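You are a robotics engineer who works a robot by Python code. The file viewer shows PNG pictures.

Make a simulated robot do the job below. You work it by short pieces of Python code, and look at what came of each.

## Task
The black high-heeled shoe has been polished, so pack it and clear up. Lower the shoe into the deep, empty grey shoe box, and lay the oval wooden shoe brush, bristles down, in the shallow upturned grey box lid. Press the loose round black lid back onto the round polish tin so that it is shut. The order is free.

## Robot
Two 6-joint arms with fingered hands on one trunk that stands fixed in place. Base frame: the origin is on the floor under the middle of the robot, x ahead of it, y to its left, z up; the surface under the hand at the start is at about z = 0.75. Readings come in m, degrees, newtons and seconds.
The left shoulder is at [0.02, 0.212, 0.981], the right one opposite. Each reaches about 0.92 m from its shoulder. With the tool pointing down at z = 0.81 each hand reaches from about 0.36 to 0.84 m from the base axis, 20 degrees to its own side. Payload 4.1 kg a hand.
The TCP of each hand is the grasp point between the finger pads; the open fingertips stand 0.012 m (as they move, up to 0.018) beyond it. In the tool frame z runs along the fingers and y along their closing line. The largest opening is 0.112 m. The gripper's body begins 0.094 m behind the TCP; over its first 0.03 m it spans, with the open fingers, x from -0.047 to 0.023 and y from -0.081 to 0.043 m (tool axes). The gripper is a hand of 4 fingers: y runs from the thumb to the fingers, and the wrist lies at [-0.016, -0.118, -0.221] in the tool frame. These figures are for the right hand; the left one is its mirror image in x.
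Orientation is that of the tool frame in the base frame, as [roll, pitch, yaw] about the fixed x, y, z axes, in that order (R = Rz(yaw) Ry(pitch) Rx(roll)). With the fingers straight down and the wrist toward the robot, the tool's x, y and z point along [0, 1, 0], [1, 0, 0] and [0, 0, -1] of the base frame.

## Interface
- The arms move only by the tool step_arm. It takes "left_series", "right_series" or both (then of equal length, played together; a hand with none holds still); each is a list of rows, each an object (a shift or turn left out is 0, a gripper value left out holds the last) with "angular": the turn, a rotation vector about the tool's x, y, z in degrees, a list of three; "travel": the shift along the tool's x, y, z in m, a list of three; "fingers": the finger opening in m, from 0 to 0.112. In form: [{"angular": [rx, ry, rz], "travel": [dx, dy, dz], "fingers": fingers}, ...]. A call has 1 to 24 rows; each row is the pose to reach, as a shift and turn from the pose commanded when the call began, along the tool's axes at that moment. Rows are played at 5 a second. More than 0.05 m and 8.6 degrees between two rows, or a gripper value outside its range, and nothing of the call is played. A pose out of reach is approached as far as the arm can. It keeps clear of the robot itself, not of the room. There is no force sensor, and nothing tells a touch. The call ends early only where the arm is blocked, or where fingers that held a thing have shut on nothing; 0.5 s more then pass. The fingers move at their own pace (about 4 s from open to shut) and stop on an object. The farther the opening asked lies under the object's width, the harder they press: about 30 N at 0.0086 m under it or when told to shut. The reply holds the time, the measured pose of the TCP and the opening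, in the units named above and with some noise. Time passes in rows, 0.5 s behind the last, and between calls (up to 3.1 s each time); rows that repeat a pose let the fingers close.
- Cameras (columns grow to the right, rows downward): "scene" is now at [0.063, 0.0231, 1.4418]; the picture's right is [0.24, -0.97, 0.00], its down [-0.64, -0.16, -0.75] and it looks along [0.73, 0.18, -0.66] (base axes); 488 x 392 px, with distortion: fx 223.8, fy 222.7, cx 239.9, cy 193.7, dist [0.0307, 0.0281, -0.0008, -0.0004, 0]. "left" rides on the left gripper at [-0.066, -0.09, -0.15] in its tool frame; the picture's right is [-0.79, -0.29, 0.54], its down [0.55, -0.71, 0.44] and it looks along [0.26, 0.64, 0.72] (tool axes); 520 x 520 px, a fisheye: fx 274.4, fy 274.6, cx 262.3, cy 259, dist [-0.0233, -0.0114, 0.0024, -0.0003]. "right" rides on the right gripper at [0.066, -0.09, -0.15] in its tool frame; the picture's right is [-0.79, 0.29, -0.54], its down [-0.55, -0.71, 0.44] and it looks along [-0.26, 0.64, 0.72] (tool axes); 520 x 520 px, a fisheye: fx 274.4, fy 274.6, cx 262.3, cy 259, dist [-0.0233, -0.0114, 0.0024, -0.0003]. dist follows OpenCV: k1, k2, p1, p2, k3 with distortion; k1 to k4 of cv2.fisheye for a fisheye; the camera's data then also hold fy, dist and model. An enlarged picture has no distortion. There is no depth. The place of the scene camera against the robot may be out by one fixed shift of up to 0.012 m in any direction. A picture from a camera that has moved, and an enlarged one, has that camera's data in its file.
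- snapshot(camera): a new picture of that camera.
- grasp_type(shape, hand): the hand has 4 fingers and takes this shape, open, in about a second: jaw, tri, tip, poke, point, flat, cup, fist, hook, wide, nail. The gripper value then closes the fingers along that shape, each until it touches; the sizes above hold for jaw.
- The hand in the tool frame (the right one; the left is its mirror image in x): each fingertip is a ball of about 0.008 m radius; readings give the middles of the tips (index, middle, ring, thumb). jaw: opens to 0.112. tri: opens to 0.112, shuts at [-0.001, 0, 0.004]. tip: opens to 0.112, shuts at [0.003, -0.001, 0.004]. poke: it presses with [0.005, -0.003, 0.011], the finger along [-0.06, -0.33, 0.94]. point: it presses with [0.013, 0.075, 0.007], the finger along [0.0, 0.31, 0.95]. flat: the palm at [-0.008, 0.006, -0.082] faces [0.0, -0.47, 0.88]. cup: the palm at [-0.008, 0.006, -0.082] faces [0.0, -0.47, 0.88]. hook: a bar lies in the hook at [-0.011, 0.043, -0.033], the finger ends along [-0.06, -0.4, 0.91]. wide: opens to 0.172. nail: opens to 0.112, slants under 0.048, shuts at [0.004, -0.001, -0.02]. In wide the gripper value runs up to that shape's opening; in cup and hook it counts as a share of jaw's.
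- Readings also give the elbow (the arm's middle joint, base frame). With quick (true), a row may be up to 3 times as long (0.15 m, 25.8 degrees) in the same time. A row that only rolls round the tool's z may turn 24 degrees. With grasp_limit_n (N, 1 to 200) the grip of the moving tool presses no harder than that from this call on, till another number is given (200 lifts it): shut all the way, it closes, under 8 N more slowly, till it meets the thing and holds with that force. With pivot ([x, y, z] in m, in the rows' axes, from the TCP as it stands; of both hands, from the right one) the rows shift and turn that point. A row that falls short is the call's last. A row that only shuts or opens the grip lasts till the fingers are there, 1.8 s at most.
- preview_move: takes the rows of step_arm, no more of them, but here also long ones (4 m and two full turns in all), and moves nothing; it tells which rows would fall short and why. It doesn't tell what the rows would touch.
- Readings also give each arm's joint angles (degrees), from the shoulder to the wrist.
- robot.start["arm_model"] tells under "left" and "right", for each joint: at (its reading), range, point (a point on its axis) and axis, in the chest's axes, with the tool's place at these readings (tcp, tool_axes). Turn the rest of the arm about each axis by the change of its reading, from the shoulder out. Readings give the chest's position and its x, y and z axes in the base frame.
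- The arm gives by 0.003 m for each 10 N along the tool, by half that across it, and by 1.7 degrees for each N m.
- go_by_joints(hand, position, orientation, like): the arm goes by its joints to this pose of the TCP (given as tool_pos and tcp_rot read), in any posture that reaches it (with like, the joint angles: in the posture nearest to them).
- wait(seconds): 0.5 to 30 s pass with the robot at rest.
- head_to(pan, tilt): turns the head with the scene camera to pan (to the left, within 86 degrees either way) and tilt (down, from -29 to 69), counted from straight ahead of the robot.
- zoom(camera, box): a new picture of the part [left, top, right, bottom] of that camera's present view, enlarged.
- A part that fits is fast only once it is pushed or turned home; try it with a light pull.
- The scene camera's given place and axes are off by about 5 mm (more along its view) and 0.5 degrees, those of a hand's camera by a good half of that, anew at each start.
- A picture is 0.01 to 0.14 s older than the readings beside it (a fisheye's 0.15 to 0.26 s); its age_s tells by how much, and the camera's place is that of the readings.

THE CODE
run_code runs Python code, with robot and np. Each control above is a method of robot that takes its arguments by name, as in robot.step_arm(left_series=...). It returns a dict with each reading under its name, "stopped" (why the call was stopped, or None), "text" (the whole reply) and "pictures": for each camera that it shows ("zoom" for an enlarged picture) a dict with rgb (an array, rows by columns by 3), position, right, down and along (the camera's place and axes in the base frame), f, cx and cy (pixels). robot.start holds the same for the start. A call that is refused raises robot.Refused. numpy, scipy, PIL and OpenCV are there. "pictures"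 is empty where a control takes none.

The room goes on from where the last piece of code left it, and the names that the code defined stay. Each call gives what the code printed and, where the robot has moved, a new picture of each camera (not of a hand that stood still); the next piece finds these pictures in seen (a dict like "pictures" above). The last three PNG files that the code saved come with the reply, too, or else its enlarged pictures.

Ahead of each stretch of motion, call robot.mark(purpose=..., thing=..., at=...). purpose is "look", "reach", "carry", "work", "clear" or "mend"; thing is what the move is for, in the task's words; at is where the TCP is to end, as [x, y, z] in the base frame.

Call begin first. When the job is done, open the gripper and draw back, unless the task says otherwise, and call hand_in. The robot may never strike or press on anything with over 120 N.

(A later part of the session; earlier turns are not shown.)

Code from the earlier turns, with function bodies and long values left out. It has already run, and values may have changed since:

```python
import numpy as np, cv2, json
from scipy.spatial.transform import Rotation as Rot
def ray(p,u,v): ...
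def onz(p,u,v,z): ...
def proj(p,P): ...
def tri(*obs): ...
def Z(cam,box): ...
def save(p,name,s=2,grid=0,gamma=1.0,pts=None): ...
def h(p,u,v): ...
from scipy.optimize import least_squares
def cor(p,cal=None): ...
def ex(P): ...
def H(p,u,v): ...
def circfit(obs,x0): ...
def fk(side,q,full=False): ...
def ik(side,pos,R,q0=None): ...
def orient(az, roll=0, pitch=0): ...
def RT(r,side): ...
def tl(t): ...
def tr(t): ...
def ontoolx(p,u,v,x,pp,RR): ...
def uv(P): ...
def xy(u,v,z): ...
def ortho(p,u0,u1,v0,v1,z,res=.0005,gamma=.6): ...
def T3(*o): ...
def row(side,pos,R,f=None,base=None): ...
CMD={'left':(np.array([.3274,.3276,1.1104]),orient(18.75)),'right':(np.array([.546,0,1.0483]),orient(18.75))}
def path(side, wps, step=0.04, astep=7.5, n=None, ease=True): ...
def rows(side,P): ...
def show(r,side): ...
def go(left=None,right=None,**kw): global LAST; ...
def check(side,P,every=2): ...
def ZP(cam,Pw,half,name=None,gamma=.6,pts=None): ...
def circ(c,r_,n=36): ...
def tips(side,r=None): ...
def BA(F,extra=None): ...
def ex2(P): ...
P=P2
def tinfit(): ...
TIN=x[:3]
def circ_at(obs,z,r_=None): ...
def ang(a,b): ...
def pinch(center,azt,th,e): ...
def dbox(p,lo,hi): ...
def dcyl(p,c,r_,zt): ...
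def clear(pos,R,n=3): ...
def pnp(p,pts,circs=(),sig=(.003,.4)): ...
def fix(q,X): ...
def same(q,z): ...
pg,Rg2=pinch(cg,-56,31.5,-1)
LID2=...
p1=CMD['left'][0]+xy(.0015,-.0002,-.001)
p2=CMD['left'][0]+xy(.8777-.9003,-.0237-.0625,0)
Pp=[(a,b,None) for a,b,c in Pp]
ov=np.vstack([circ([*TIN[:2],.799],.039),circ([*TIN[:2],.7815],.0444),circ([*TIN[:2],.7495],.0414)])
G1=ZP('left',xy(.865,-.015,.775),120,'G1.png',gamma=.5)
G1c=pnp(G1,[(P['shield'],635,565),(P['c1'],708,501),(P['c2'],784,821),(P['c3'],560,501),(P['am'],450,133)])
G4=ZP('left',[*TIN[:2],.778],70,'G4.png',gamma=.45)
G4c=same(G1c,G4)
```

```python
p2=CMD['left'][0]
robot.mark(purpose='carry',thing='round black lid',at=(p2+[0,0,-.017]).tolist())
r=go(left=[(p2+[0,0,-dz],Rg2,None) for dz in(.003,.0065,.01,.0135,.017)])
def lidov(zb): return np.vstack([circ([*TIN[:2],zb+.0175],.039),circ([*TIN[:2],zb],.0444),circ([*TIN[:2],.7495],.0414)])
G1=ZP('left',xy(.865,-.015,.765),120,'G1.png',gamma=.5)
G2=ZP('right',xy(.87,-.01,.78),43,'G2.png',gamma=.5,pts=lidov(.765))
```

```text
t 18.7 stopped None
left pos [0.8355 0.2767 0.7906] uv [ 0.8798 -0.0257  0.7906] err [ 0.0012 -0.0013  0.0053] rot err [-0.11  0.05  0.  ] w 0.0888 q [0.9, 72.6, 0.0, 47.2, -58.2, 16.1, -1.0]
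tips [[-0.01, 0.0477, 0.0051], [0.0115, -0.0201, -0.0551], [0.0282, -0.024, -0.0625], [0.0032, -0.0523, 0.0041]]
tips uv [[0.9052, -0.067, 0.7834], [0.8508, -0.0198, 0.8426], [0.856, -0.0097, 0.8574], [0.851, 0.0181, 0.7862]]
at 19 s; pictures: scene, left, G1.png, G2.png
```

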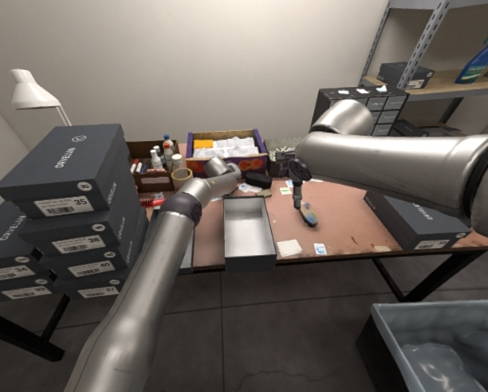

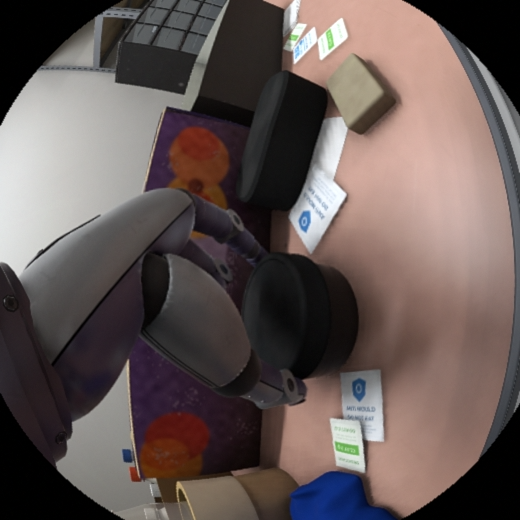

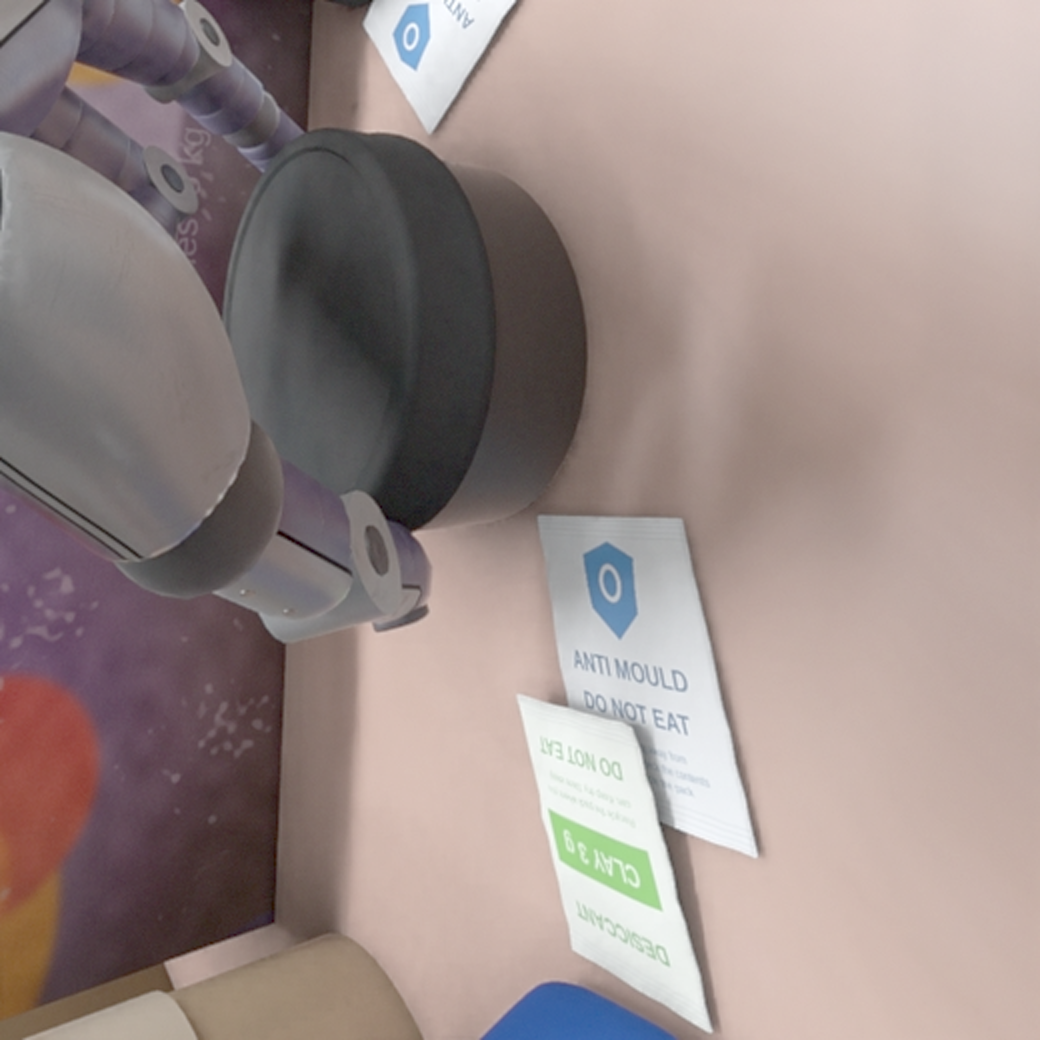

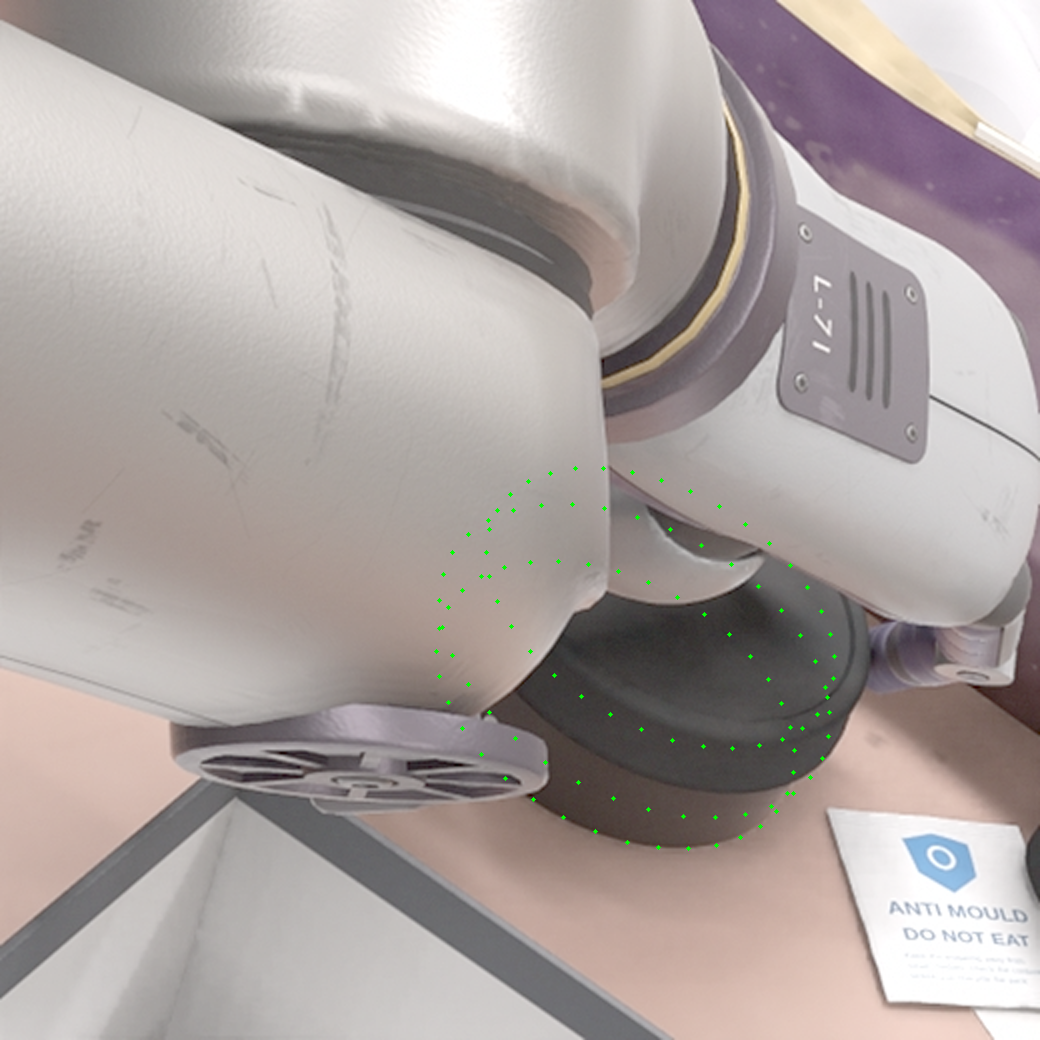

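```python
G1c=pnp(G1,[(P['shield'],610,583),(P['c1'],683,519),(P['c2'],759,856),(P['c3'],537,515),(P['am'],430,134)])
G5=ZP('left',[*TIN[:2],.773],70,'G5.png',gamma=.45);G5c=same(G1c,G5)
save(G5,'G5o.png',gamma=.45,pts=proj(G5c,lidov(.7735)))
save(G2,'G2o.png',gamma=.45,pts=proj(cor(G2),lidov(.7735)))
```

```text
pnp shift [-0.0004  0.0013  0.0013] rot [-0.0087  0.0313 -0.1043] maxres 0.6
at 19 s; pictures: G5.png, G5o.png, G2o.png
```

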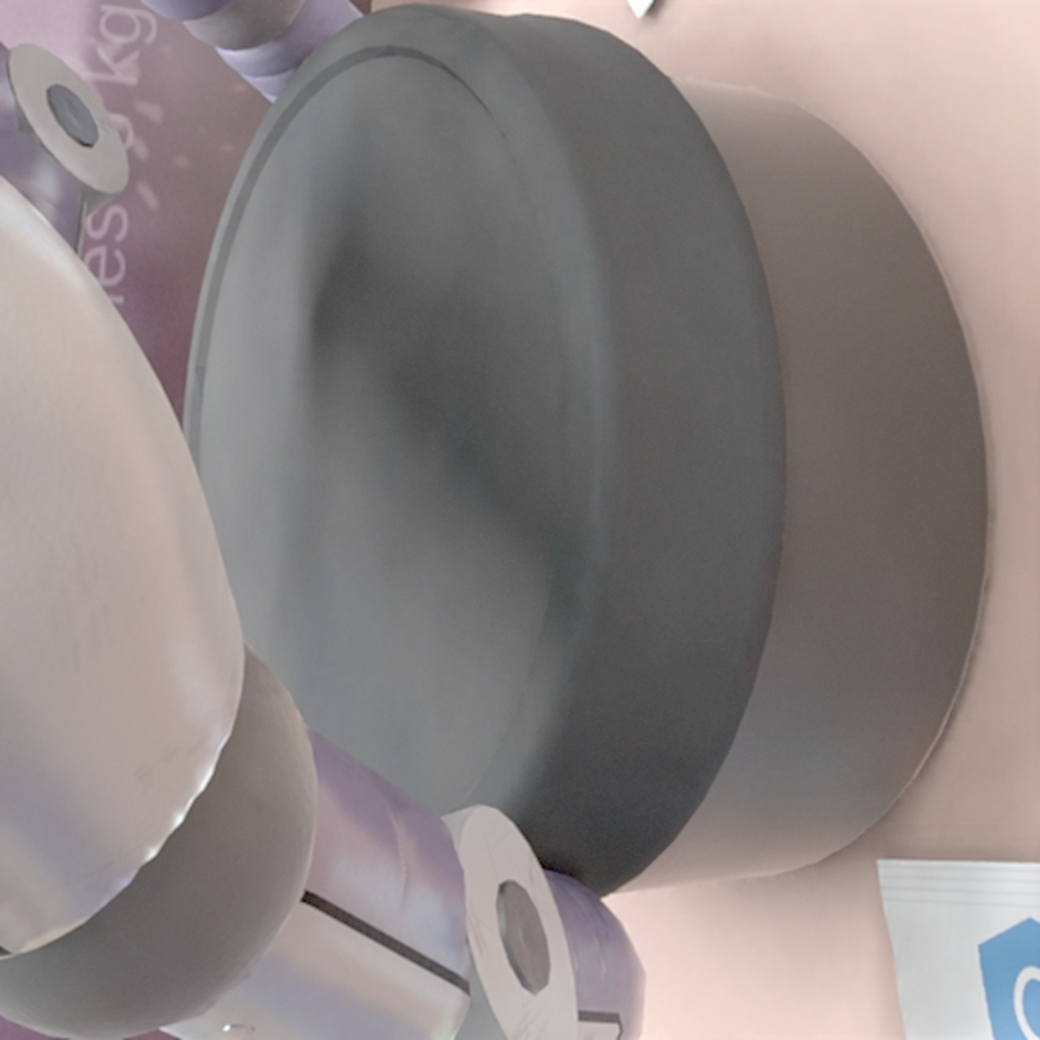

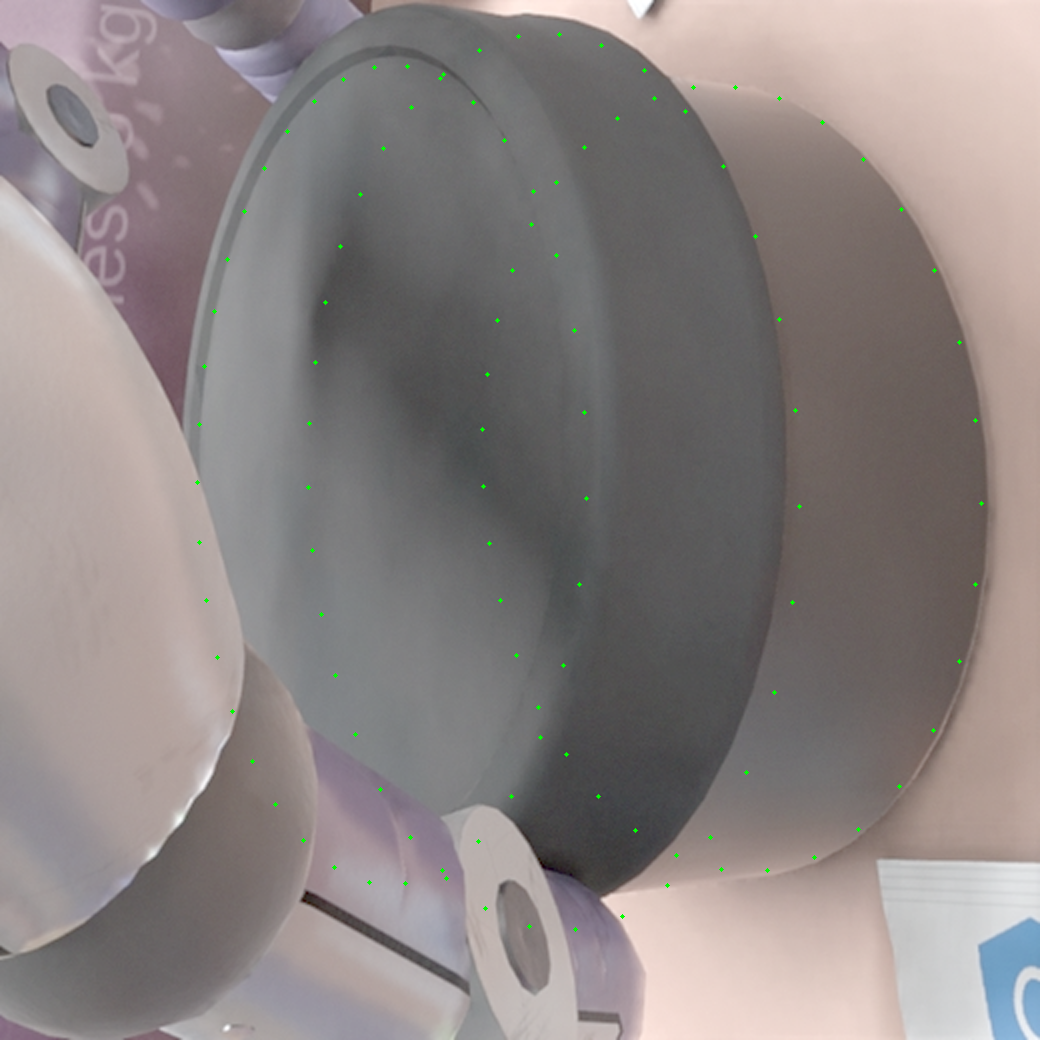

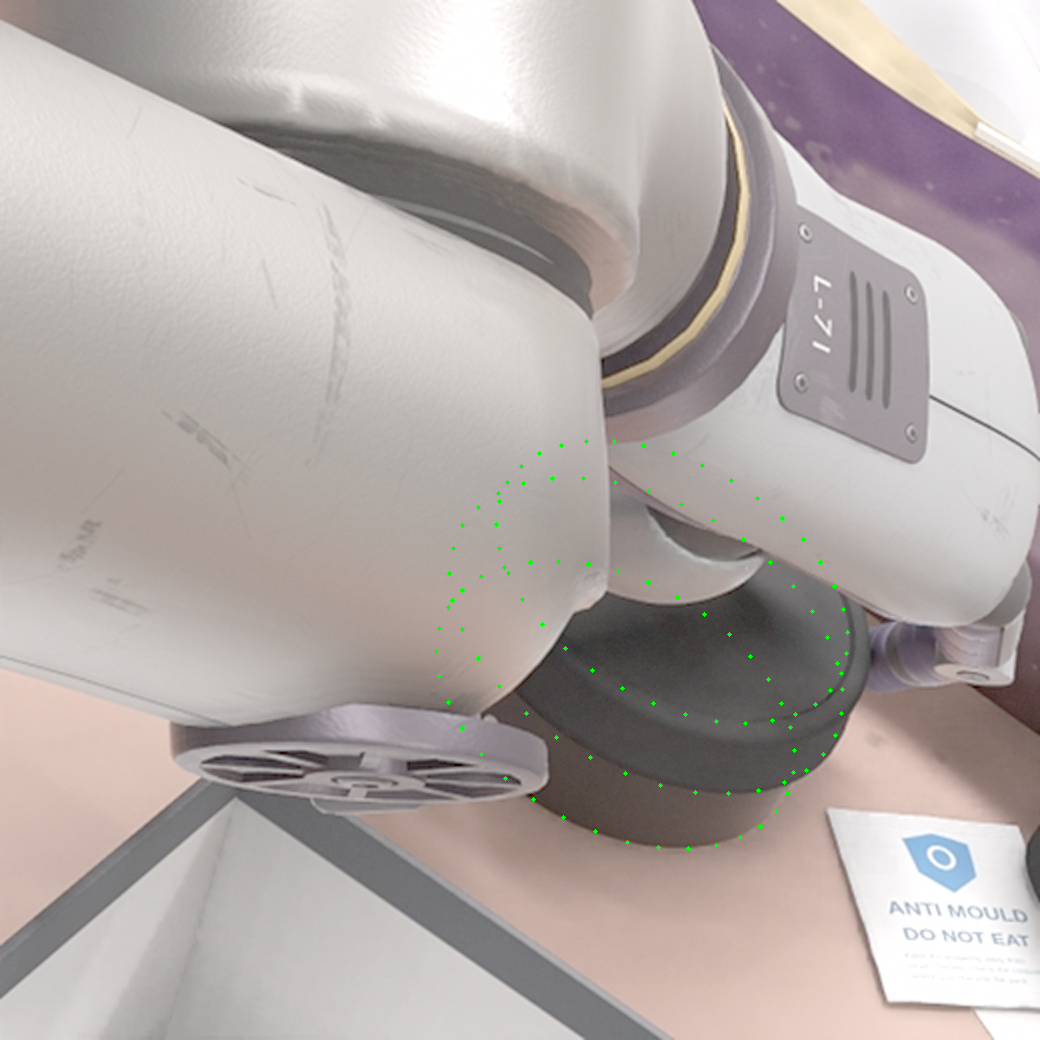

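```python
def lidfit(ring,bot,z0,rr=.039,rb=.0444,hh=.0175):
    def res(x):
        n=np.array([x[3],x[4],1.]);n/=np.linalg.norm(n);r=[]
        for L,c,R_ in((ring,x[:3]+n*hh,rr),(bot,x[:3],rb)):
            a=np.cross(n,[1,0,0]);a/=np.linalg.norm(a);b=np.cross(n,a)
            t=np.linspace(0,2*np.pi,2000);C=c+R_*(np.outer(np.cos(t),a)+np.outer(np.sin(t),b))
            for ob in L:
                o,d=ray(*ob);X=o+d*((c-o)@n)/(d@n);w=X-c;rad=w/np.linalg.norm(w);tan=np.cross(n,rad)
                m=np.cross(d,tan);m/=np.linalg.norm(m)
                r.append((np.linalg.norm(w)-R_)*abs(m@rad))
        return np.array(r)*1000
    s=least_squares(res,np.r_[TIN[:2],z0,0,0],x_scale=.01)
    print('bottom centre uv',uv(s.x[:3]),'offset mm',1000*uv(s.x[:3]-TIN),'tilt deg (normal u,v)',np.degrees(uv([s.x[3],s.x[4],0])[:2]),'res',np.abs(s.fun).max().round(2));return s.x
x4=lidfit([h(G4c,*a) for a in[(338,51),(420,93),(478,170),(522,350),(490,700),(452,772),(146,400),(170,250),(235,115)]]+[H(G2,*a) for a in[]],[h(G4c,*a) for a in[(745,470),(725,295),(668,146),(590,55),(520,22),(720,660),(690,745),(640,830),(580,876)]],.78)
x5=lidfit([h(G5c,*a) for a in[(392,47),(470,87),(530,205),(570,360),(520,715),(480,790),(200,390),(228,240),(290,110)]],[h(G5c,*a) for a in[(786,470),(768,290),(715,143),(640,52),(570,19),(750,690),(705,795),(650,865),(610,894)]],.773)
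x5=lidfit([h(G5c,*a) for a in[(392,47),(470,87),(530,205),(570,360),(520,715),(480,790),(200,390),(228,240),(290,110)]]+[H(G2,*a) for a in[(855,640),(835,695),(770,724)]],[h(G5c,*a) for a in[(786,470),(768,290),(715,143),(640,52),(570,19),(750,690),(705,795),(650,865),(610,894)]]+[H(G2,*a) for a in[(560,730),(630,769),(730,792),(800,777),(840,735)]],.773)
for G,L in((G4c,[(988,480),(960,315),(900,190),(820,113),(950,675),(890,772),(820,822)]),(G5c,[(988,500),(960,330),(900,200),(820,118),(945,720),(890,805),(820,860)])):
    c,rr,e=circ_at([h(G,*a) for a in L],.7492);print('tin bottom',uv(c),rr,e)
c,rr,e=circ_at([h(G4c,*a) for a in[(791,470),(770,305),(720,180),(650,95),(772,630),(720,757),(660,822)]],.7735);print('tin rim',uv(c),rr,e)
```

```text
bottom centre uv [ 0.8768 -0.0235  0.7823] offset mm [-0.88    0.1819  9.0984] tilt deg (normal u,v) [0.3663 0.1936] res 0.43
bottom centre uv [ 0.878  -0.0254  0.7741] offset mm [ 0.2689 -1.7854  0.9412] tilt deg (normal u,v) [ 1.0126 -0.6942] res 0.49
bottom centre uv [ 0.8778 -0.0251  0.7744] offset mm [ 0.0917 -1.391   1.2783] tilt deg (normal u,v) [ 1.0395 -1.0105] res 0.63
tin bottom [ 0.8774 -0.0235  0.7492] 0.0414485007333115 0.00012250826202798298
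tin bottom [ 0.8774 -0.0235  0.7492] 0.04147223987887575 0.0001369741970272606
tin rim [ 0.8777 -0.0235  0.7735] 0.041575322699330085 0.00012297996080015
at 19 s; pictures: none, as the robot has not moved
```

```python
pc,_=CMD['left']
lidT=(np.r_[TIN[:2],.7823]-p2)@Rg2   # lid bottom centre in the tool frame
def lidpose(du,dv,dz,tilt):
    # tilt>0 lowers the right (-v) edge
    R=Rot.from_rotvec(xy(1,0,0)*np.radians(tilt)).as_matrix()@Rg2
    return p2+Rg2@lidT+xy(du,dv,dz)-R@lidT,R,None
Pp=[lidpose(0,0,-.013,1),lidpose(0,0,-.0105,2.5),lidpose(.0002,.001,-.0105,2.5),lidpose(.0004,.002,-.011,2.5)]
robot.mark(purpose='work',thing='round black lid',at=Pp[-1][0].tolist())
r=go(left=Pp)
def look(zb):
    global G1,G5,G2
    G1=ZP('left',xy(.865,-.015,.765),120,'G1.png',gamma=.5)
    G5=ZP('left',[*TIN[:2],.773],70,'G5.png',gamma=.45)
    G2=ZP('right',xy(.87,-.01,.78),43,'G2.png',gamma=.45,pts=lidov(zb))
look(.773)
```

```text
t 19.7 stopped None
left pos [0.835  0.2777 0.7912] uv [ 0.8796 -0.0246  0.7912] err [ 0.0007 -0.0015 -0.0001] rot err [-0.18 -0.05 -0.01] w 0.0881 q [0.2, 73.3, 0.0, 45.4, -57.6, 18.7, -3.2]
tips [[-0.01, 0.0477, 0.0051], [0.0115, -0.0201, -0.0551], [0.0282, -0.024, -0.0625], [-0.001, -0.0516, 0.0044]]
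tips uv [[0.905, -0.0656, 0.7823], [0.8507, -0.0209, 0.8434], [0.856, -0.0114, 0.8586], [0.8488, 0.0167, 0.7861]]
at 20 s; pictures: scene, G1.png, G5.png, G2.png
```

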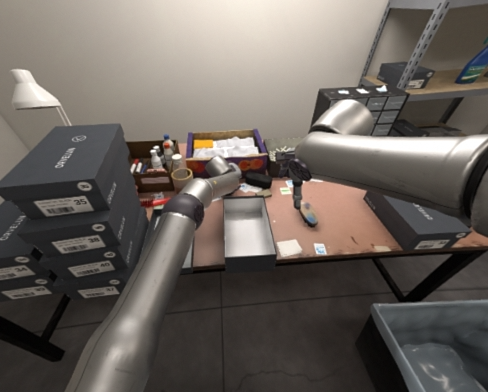

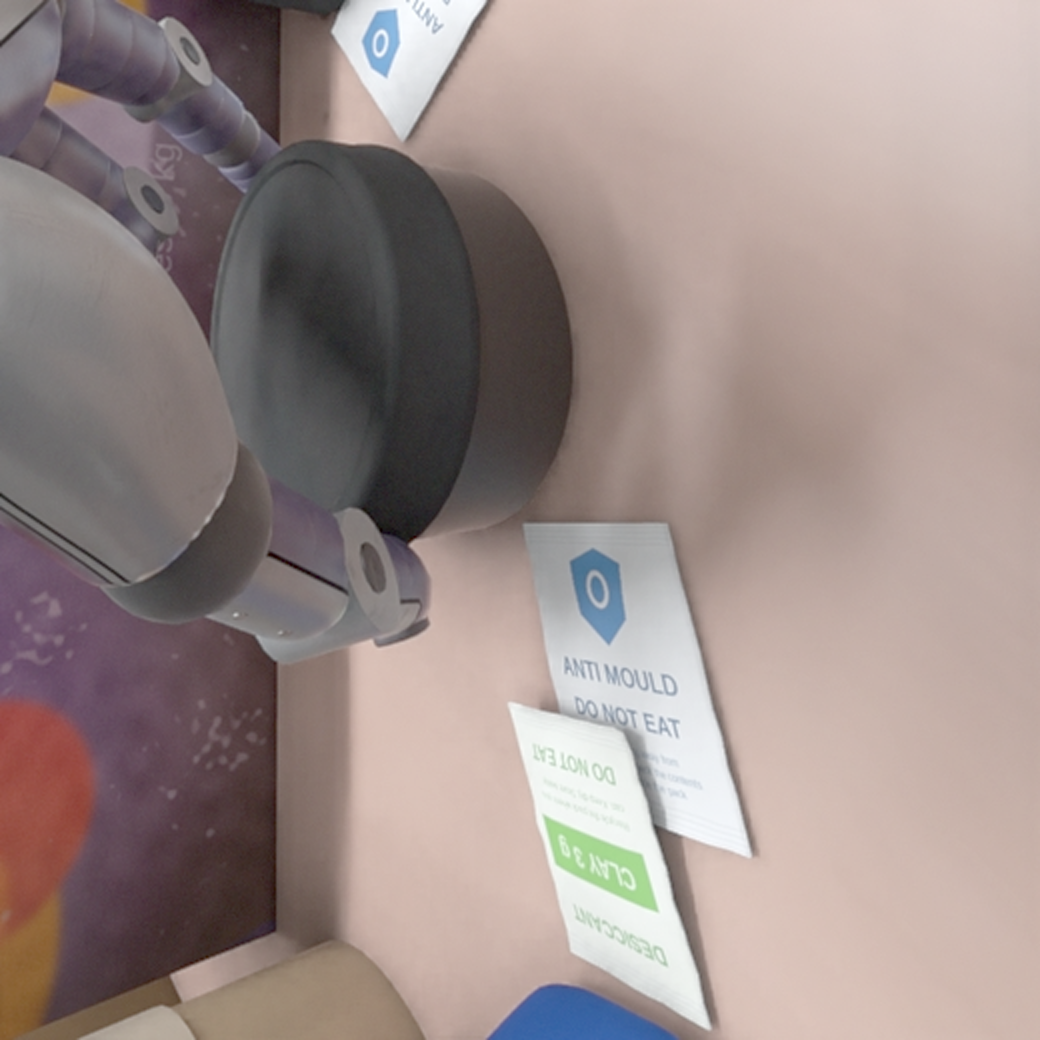

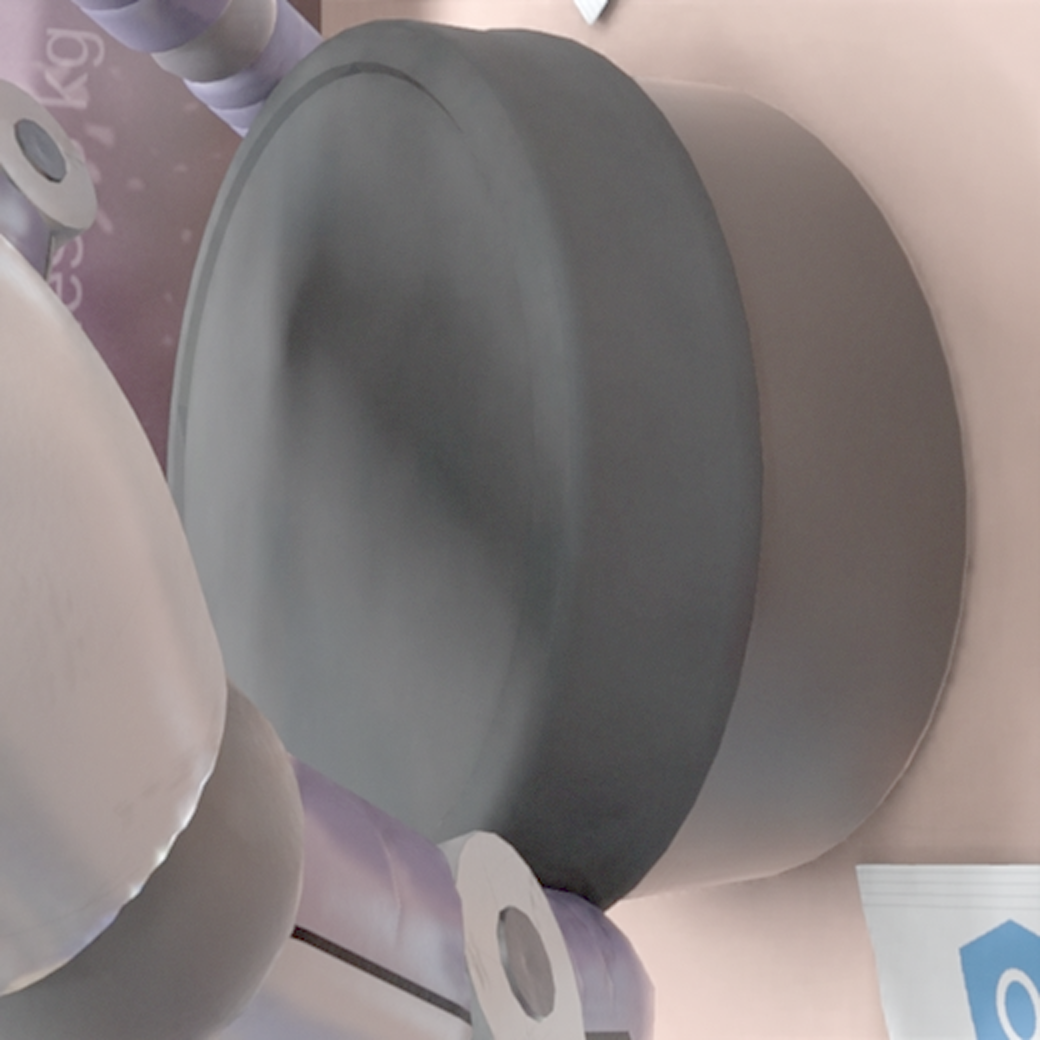

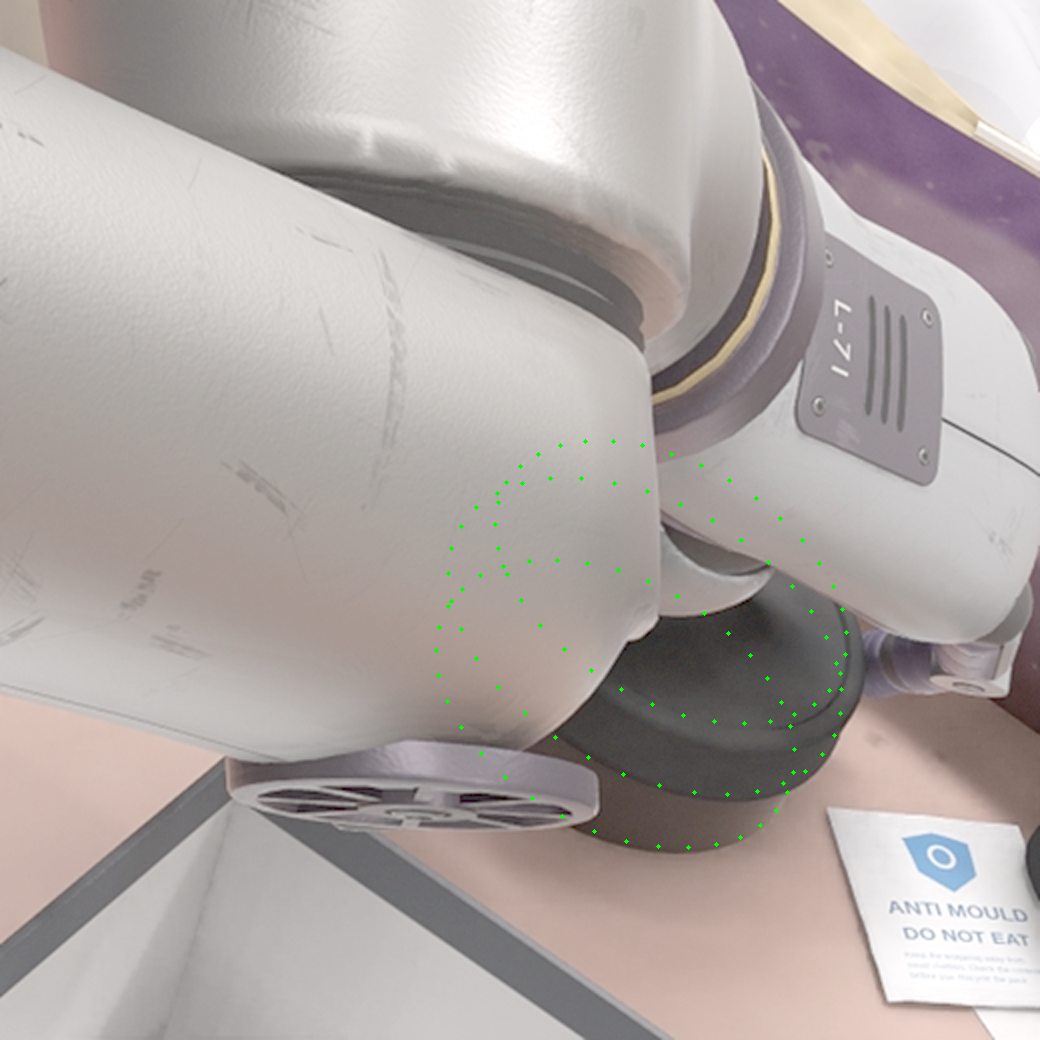

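```python
G1c=pnp(G1,[(P['shield'],598,590),(P['c1'],667,524),(P['c2'],752,857),(P['c3'],523,523),(P['am'],403,140)])
G5c=same(G1c,G5)
c,rr,e=circ_at([h(G5c,*a) for a in[(967,510),(937,330),(880,208),(800,128),(745,94),(930,722),(885,800),(820,857)]],.7492);print('tin bottom',uv(c),rr,e)
TIN=np.r_[c[:2],.7735]
x5=lidfit([h(G5c,*a) for a in[(368,62),(440,103),(503,225),(540,400),(490,765),(455,825),(180,420),(208,260),(268,125)]]+[H(G2,*a) for a in[(848,650),(828,703),(775,727)]],[h(G5c,*a) for a in[(763,490),(745,315),(690,158),(615,64),(550,34),(738,680),(700,795),(655,872),(610,907)]]+[H(G2,*a) for a in[(560,738),(630,777),(730,800),(800,782),(835,740)]],.773)
```

```text
pnp shift [-0.0002  0.0002 -0.0021] rot [-0.0535  0.104  -0.0062] maxres 0.7
tin bottom [ 0.8756 -0.024   0.7492] 0.04125023795585554 0.0002790263391048084
bottom centre uv [ 0.8763 -0.0248  0.773 ] offset mm [ 0.7234 -0.8737 -0.5248] tilt deg (normal u,v) [ 2.4716 -2.0069] res 0.4
at 20 s; pictures: none, as the robot has not moved
```

```python
Pp=[lidpose(-.0004,.003,-.0105,2.5),lidpose(-.0012,.004,-.0105,2.5),lidpose(-.0014,.0042,-.0115,1.7),lidpose(-.0014,.0042,-.013,.8),lidpose(-.0014,.004,-.0145,0)]
robot.mark(purpose='work',thing='round black lid',at=Pp[-1][0].tolist())
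r=go(left=Pp)
look(.769)
```

```text
t 21.0 stopped None
left pos [0.8311 0.2821 0.7872] uv [ 0.8775 -0.0192  0.7872] err [-0.0005  0.0008 -0.0006] rot err [-0.01 -0.25 -0.01] w 0.0881 q [1.4, 71.8, 0.0, 49.0, -59.6, 15.2, 0.4]
tips [[-0.01, 0.0477, 0.0051], [0.0115, -0.0201, -0.0551], [0.0282, -0.024, -0.0625], [-0.0001, -0.052, 0.0036]]
tips uv [[0.9029, -0.0604, 0.78], [0.8488, -0.0131, 0.8393], [0.8541, -0.003, 0.8541], [0.8465, 0.0224, 0.7816]]
at 21 s; pictures: scene, left, G1.png, G5.png, G2.png
```

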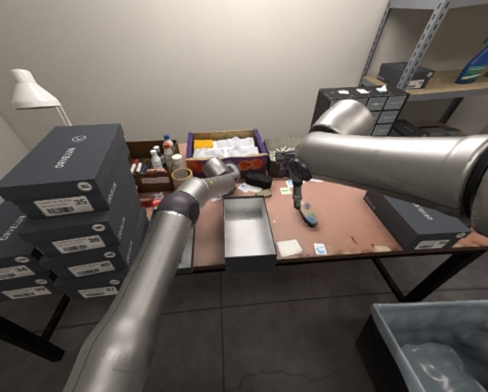

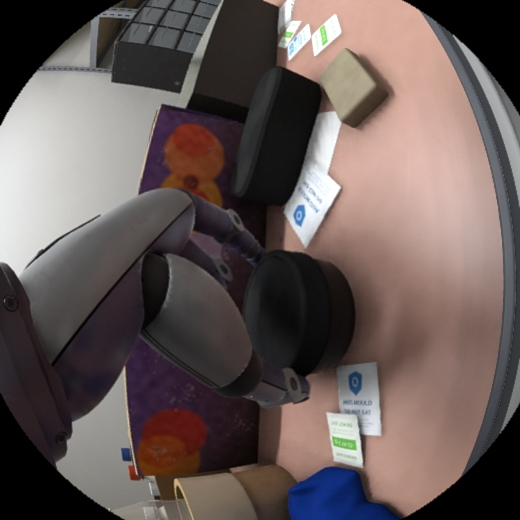

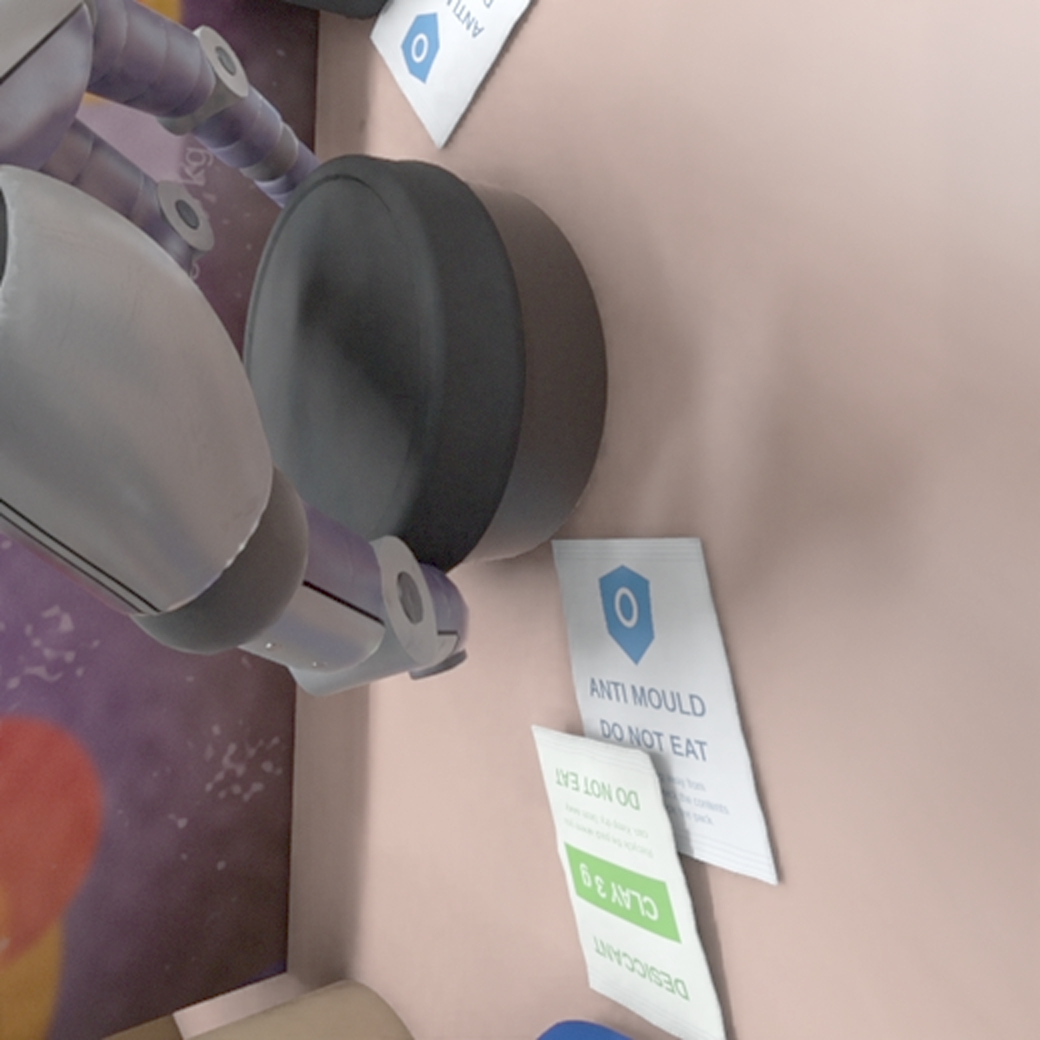

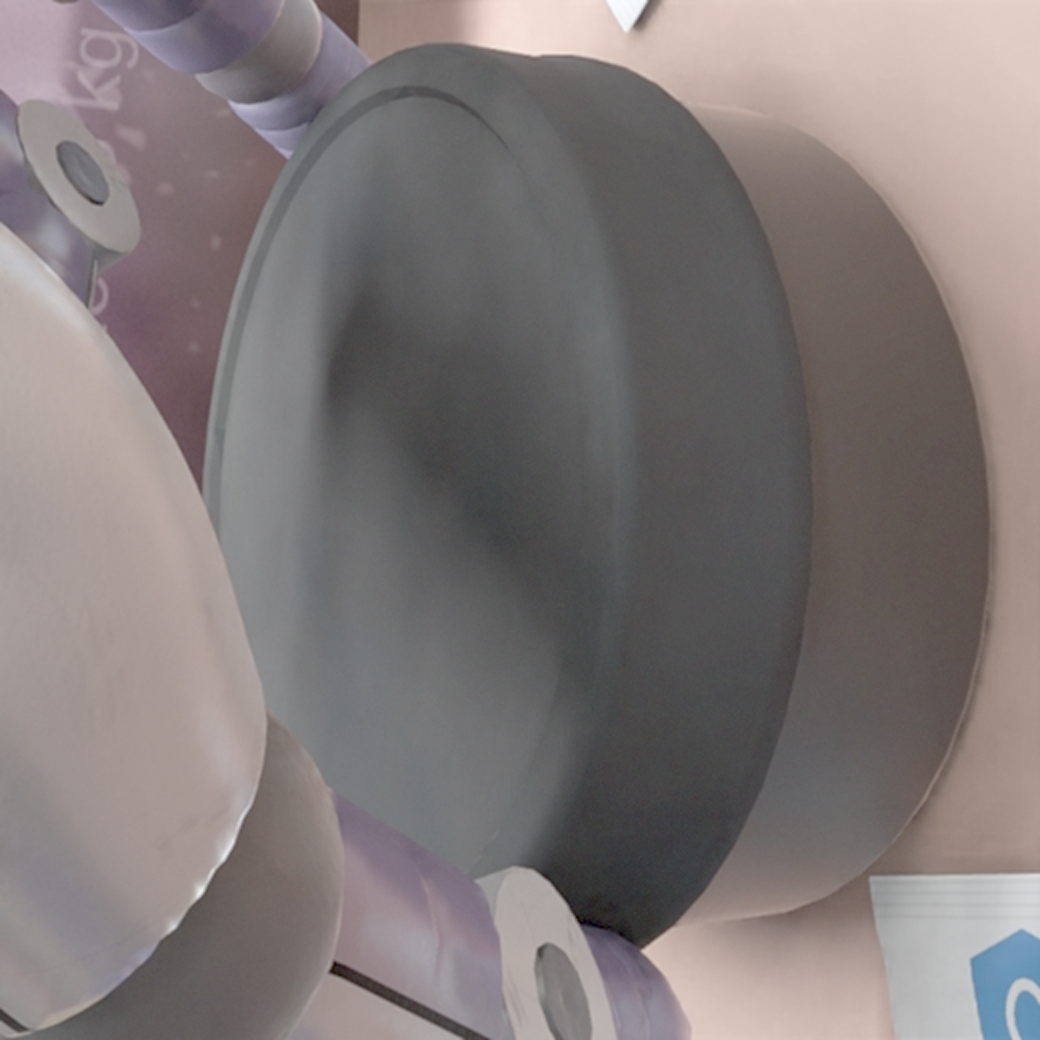

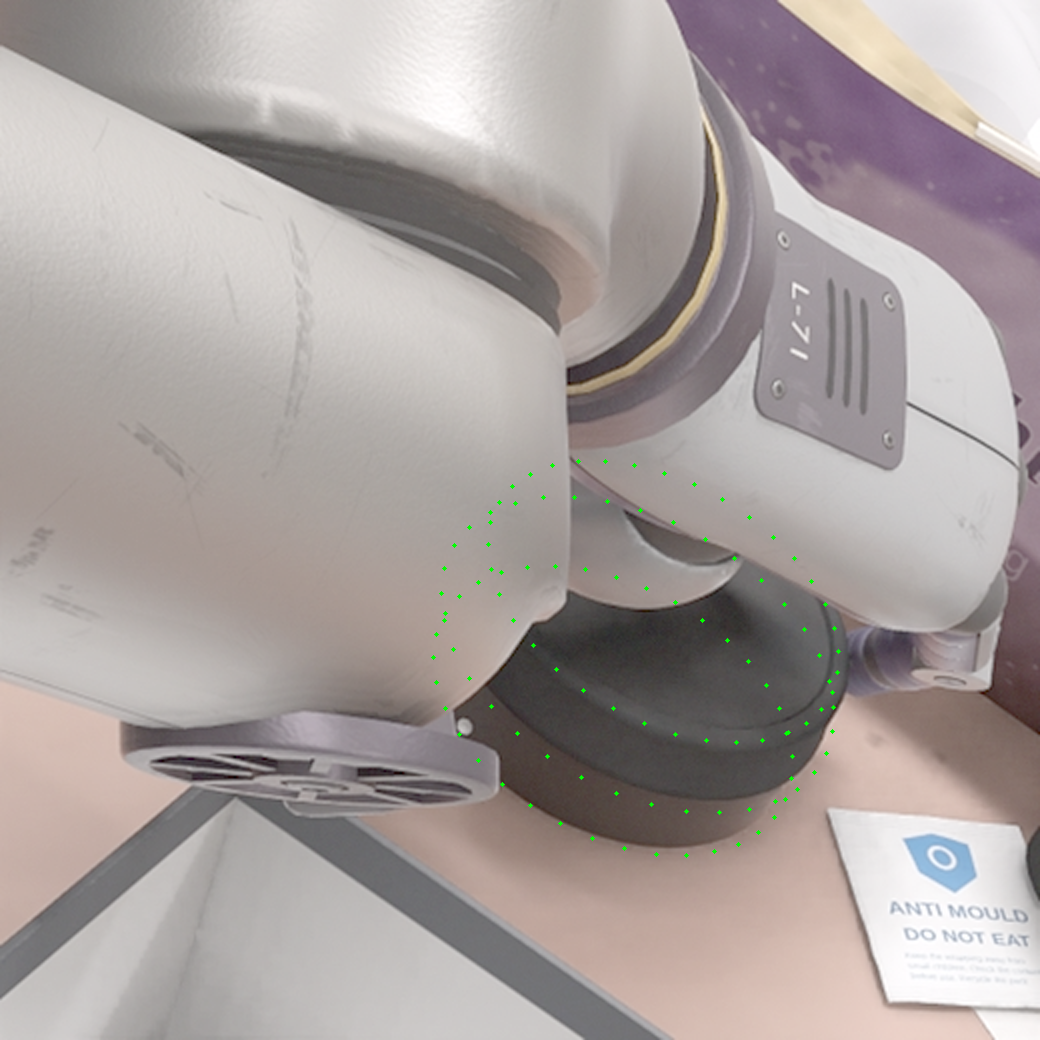

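```python
G1c=pnp(G1,[(P['shield'],626,607),(P['c1'],700,538),(P['c2'],778,884),(P['c3'],551,541),(P['am'],441,149)])
G5c=same(G1c,G5)
c,rr,e=circ_at([h(G5c,*a) for a in[(990,530),(962,355),(905,228),(830,150),(770,116),(950,757),(900,838),(830,894)]],.7492);print('tin bottom',uv(c),rr,e)
TIN=np.r_[c[:2],.7735]
x5=lidfit([h(G5c,*a) for a in[(412,86),(490,125),(548,235),(590,430),(530,770),(485,858),(218,440),(246,285),(308,148)]]+[H(G2,*a) for a in[(832,650),(812,703),(755,729)]],[h(G5c,*a) for a in[(813,510),(795,340),(740,185),(660,90),(595,59),(785,715),(748,820),(698,905),(650,942)]]+[H(G2,*a) for a in[(545,738),(615,777),(715,800),(785,783),(822,740)]],.773)
```

```text
pnp shift [0.0001 0.001  0.0009] rot [ 0.0768  0.1426 -0.2569] maxres 0.77
tin bottom [ 0.876  -0.0218  0.7492] 0.04163945179568822 0.0002950912678307688
bottom centre uv [ 0.8748 -0.0219  0.7717] offset mm [-1.2261 -0.1309 -1.8147] tilt deg (normal u,v) [ 2.3279 -1.2694] res 0.42
at 21 s; pictures: none, as the robot has not moved
```

```python
Pp=[lidpose(-.001,.0035,-.0165,0),lidpose(-.001,.0035,-.019,0),lidpose(-.001,.0035,-.0215,0)]
robot.mark(purpose='work',thing='round black lid',at=Pp[-1][0].tolist())
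r=go(left=Pp)
look(.765);print(uv(G1['position']))
```

```text
t 21.9 stopped None
left pos [0.8332 0.2802 0.7837] uv [ 0.8788 -0.0217  0.7837] err [ 0.0011 -0.0007  0.0029] rot err [-0.31 -0.35 -0.02] w 0.0875 q [1.7, 72.1, 0.0, 49.3, -61.7, 14.4, 2.4]
tips [[-0.01, 0.0477, 0.0051], [0.0115, -0.0201, -0.0551], [0.0282, -0.024, -0.0625], [-0.0001, -0.052, 0.0036]]
tips uv [[0.9041, -0.063, 0.7767], [0.85, -0.0153, 0.8357], [0.8553, -0.0051, 0.8504], [0.848, 0.0199, 0.7778]]
[ 0.7141 -0.0315  0.8727]
at 22 s; pictures: scene, left, G1.png, G5.png, G2.png
```

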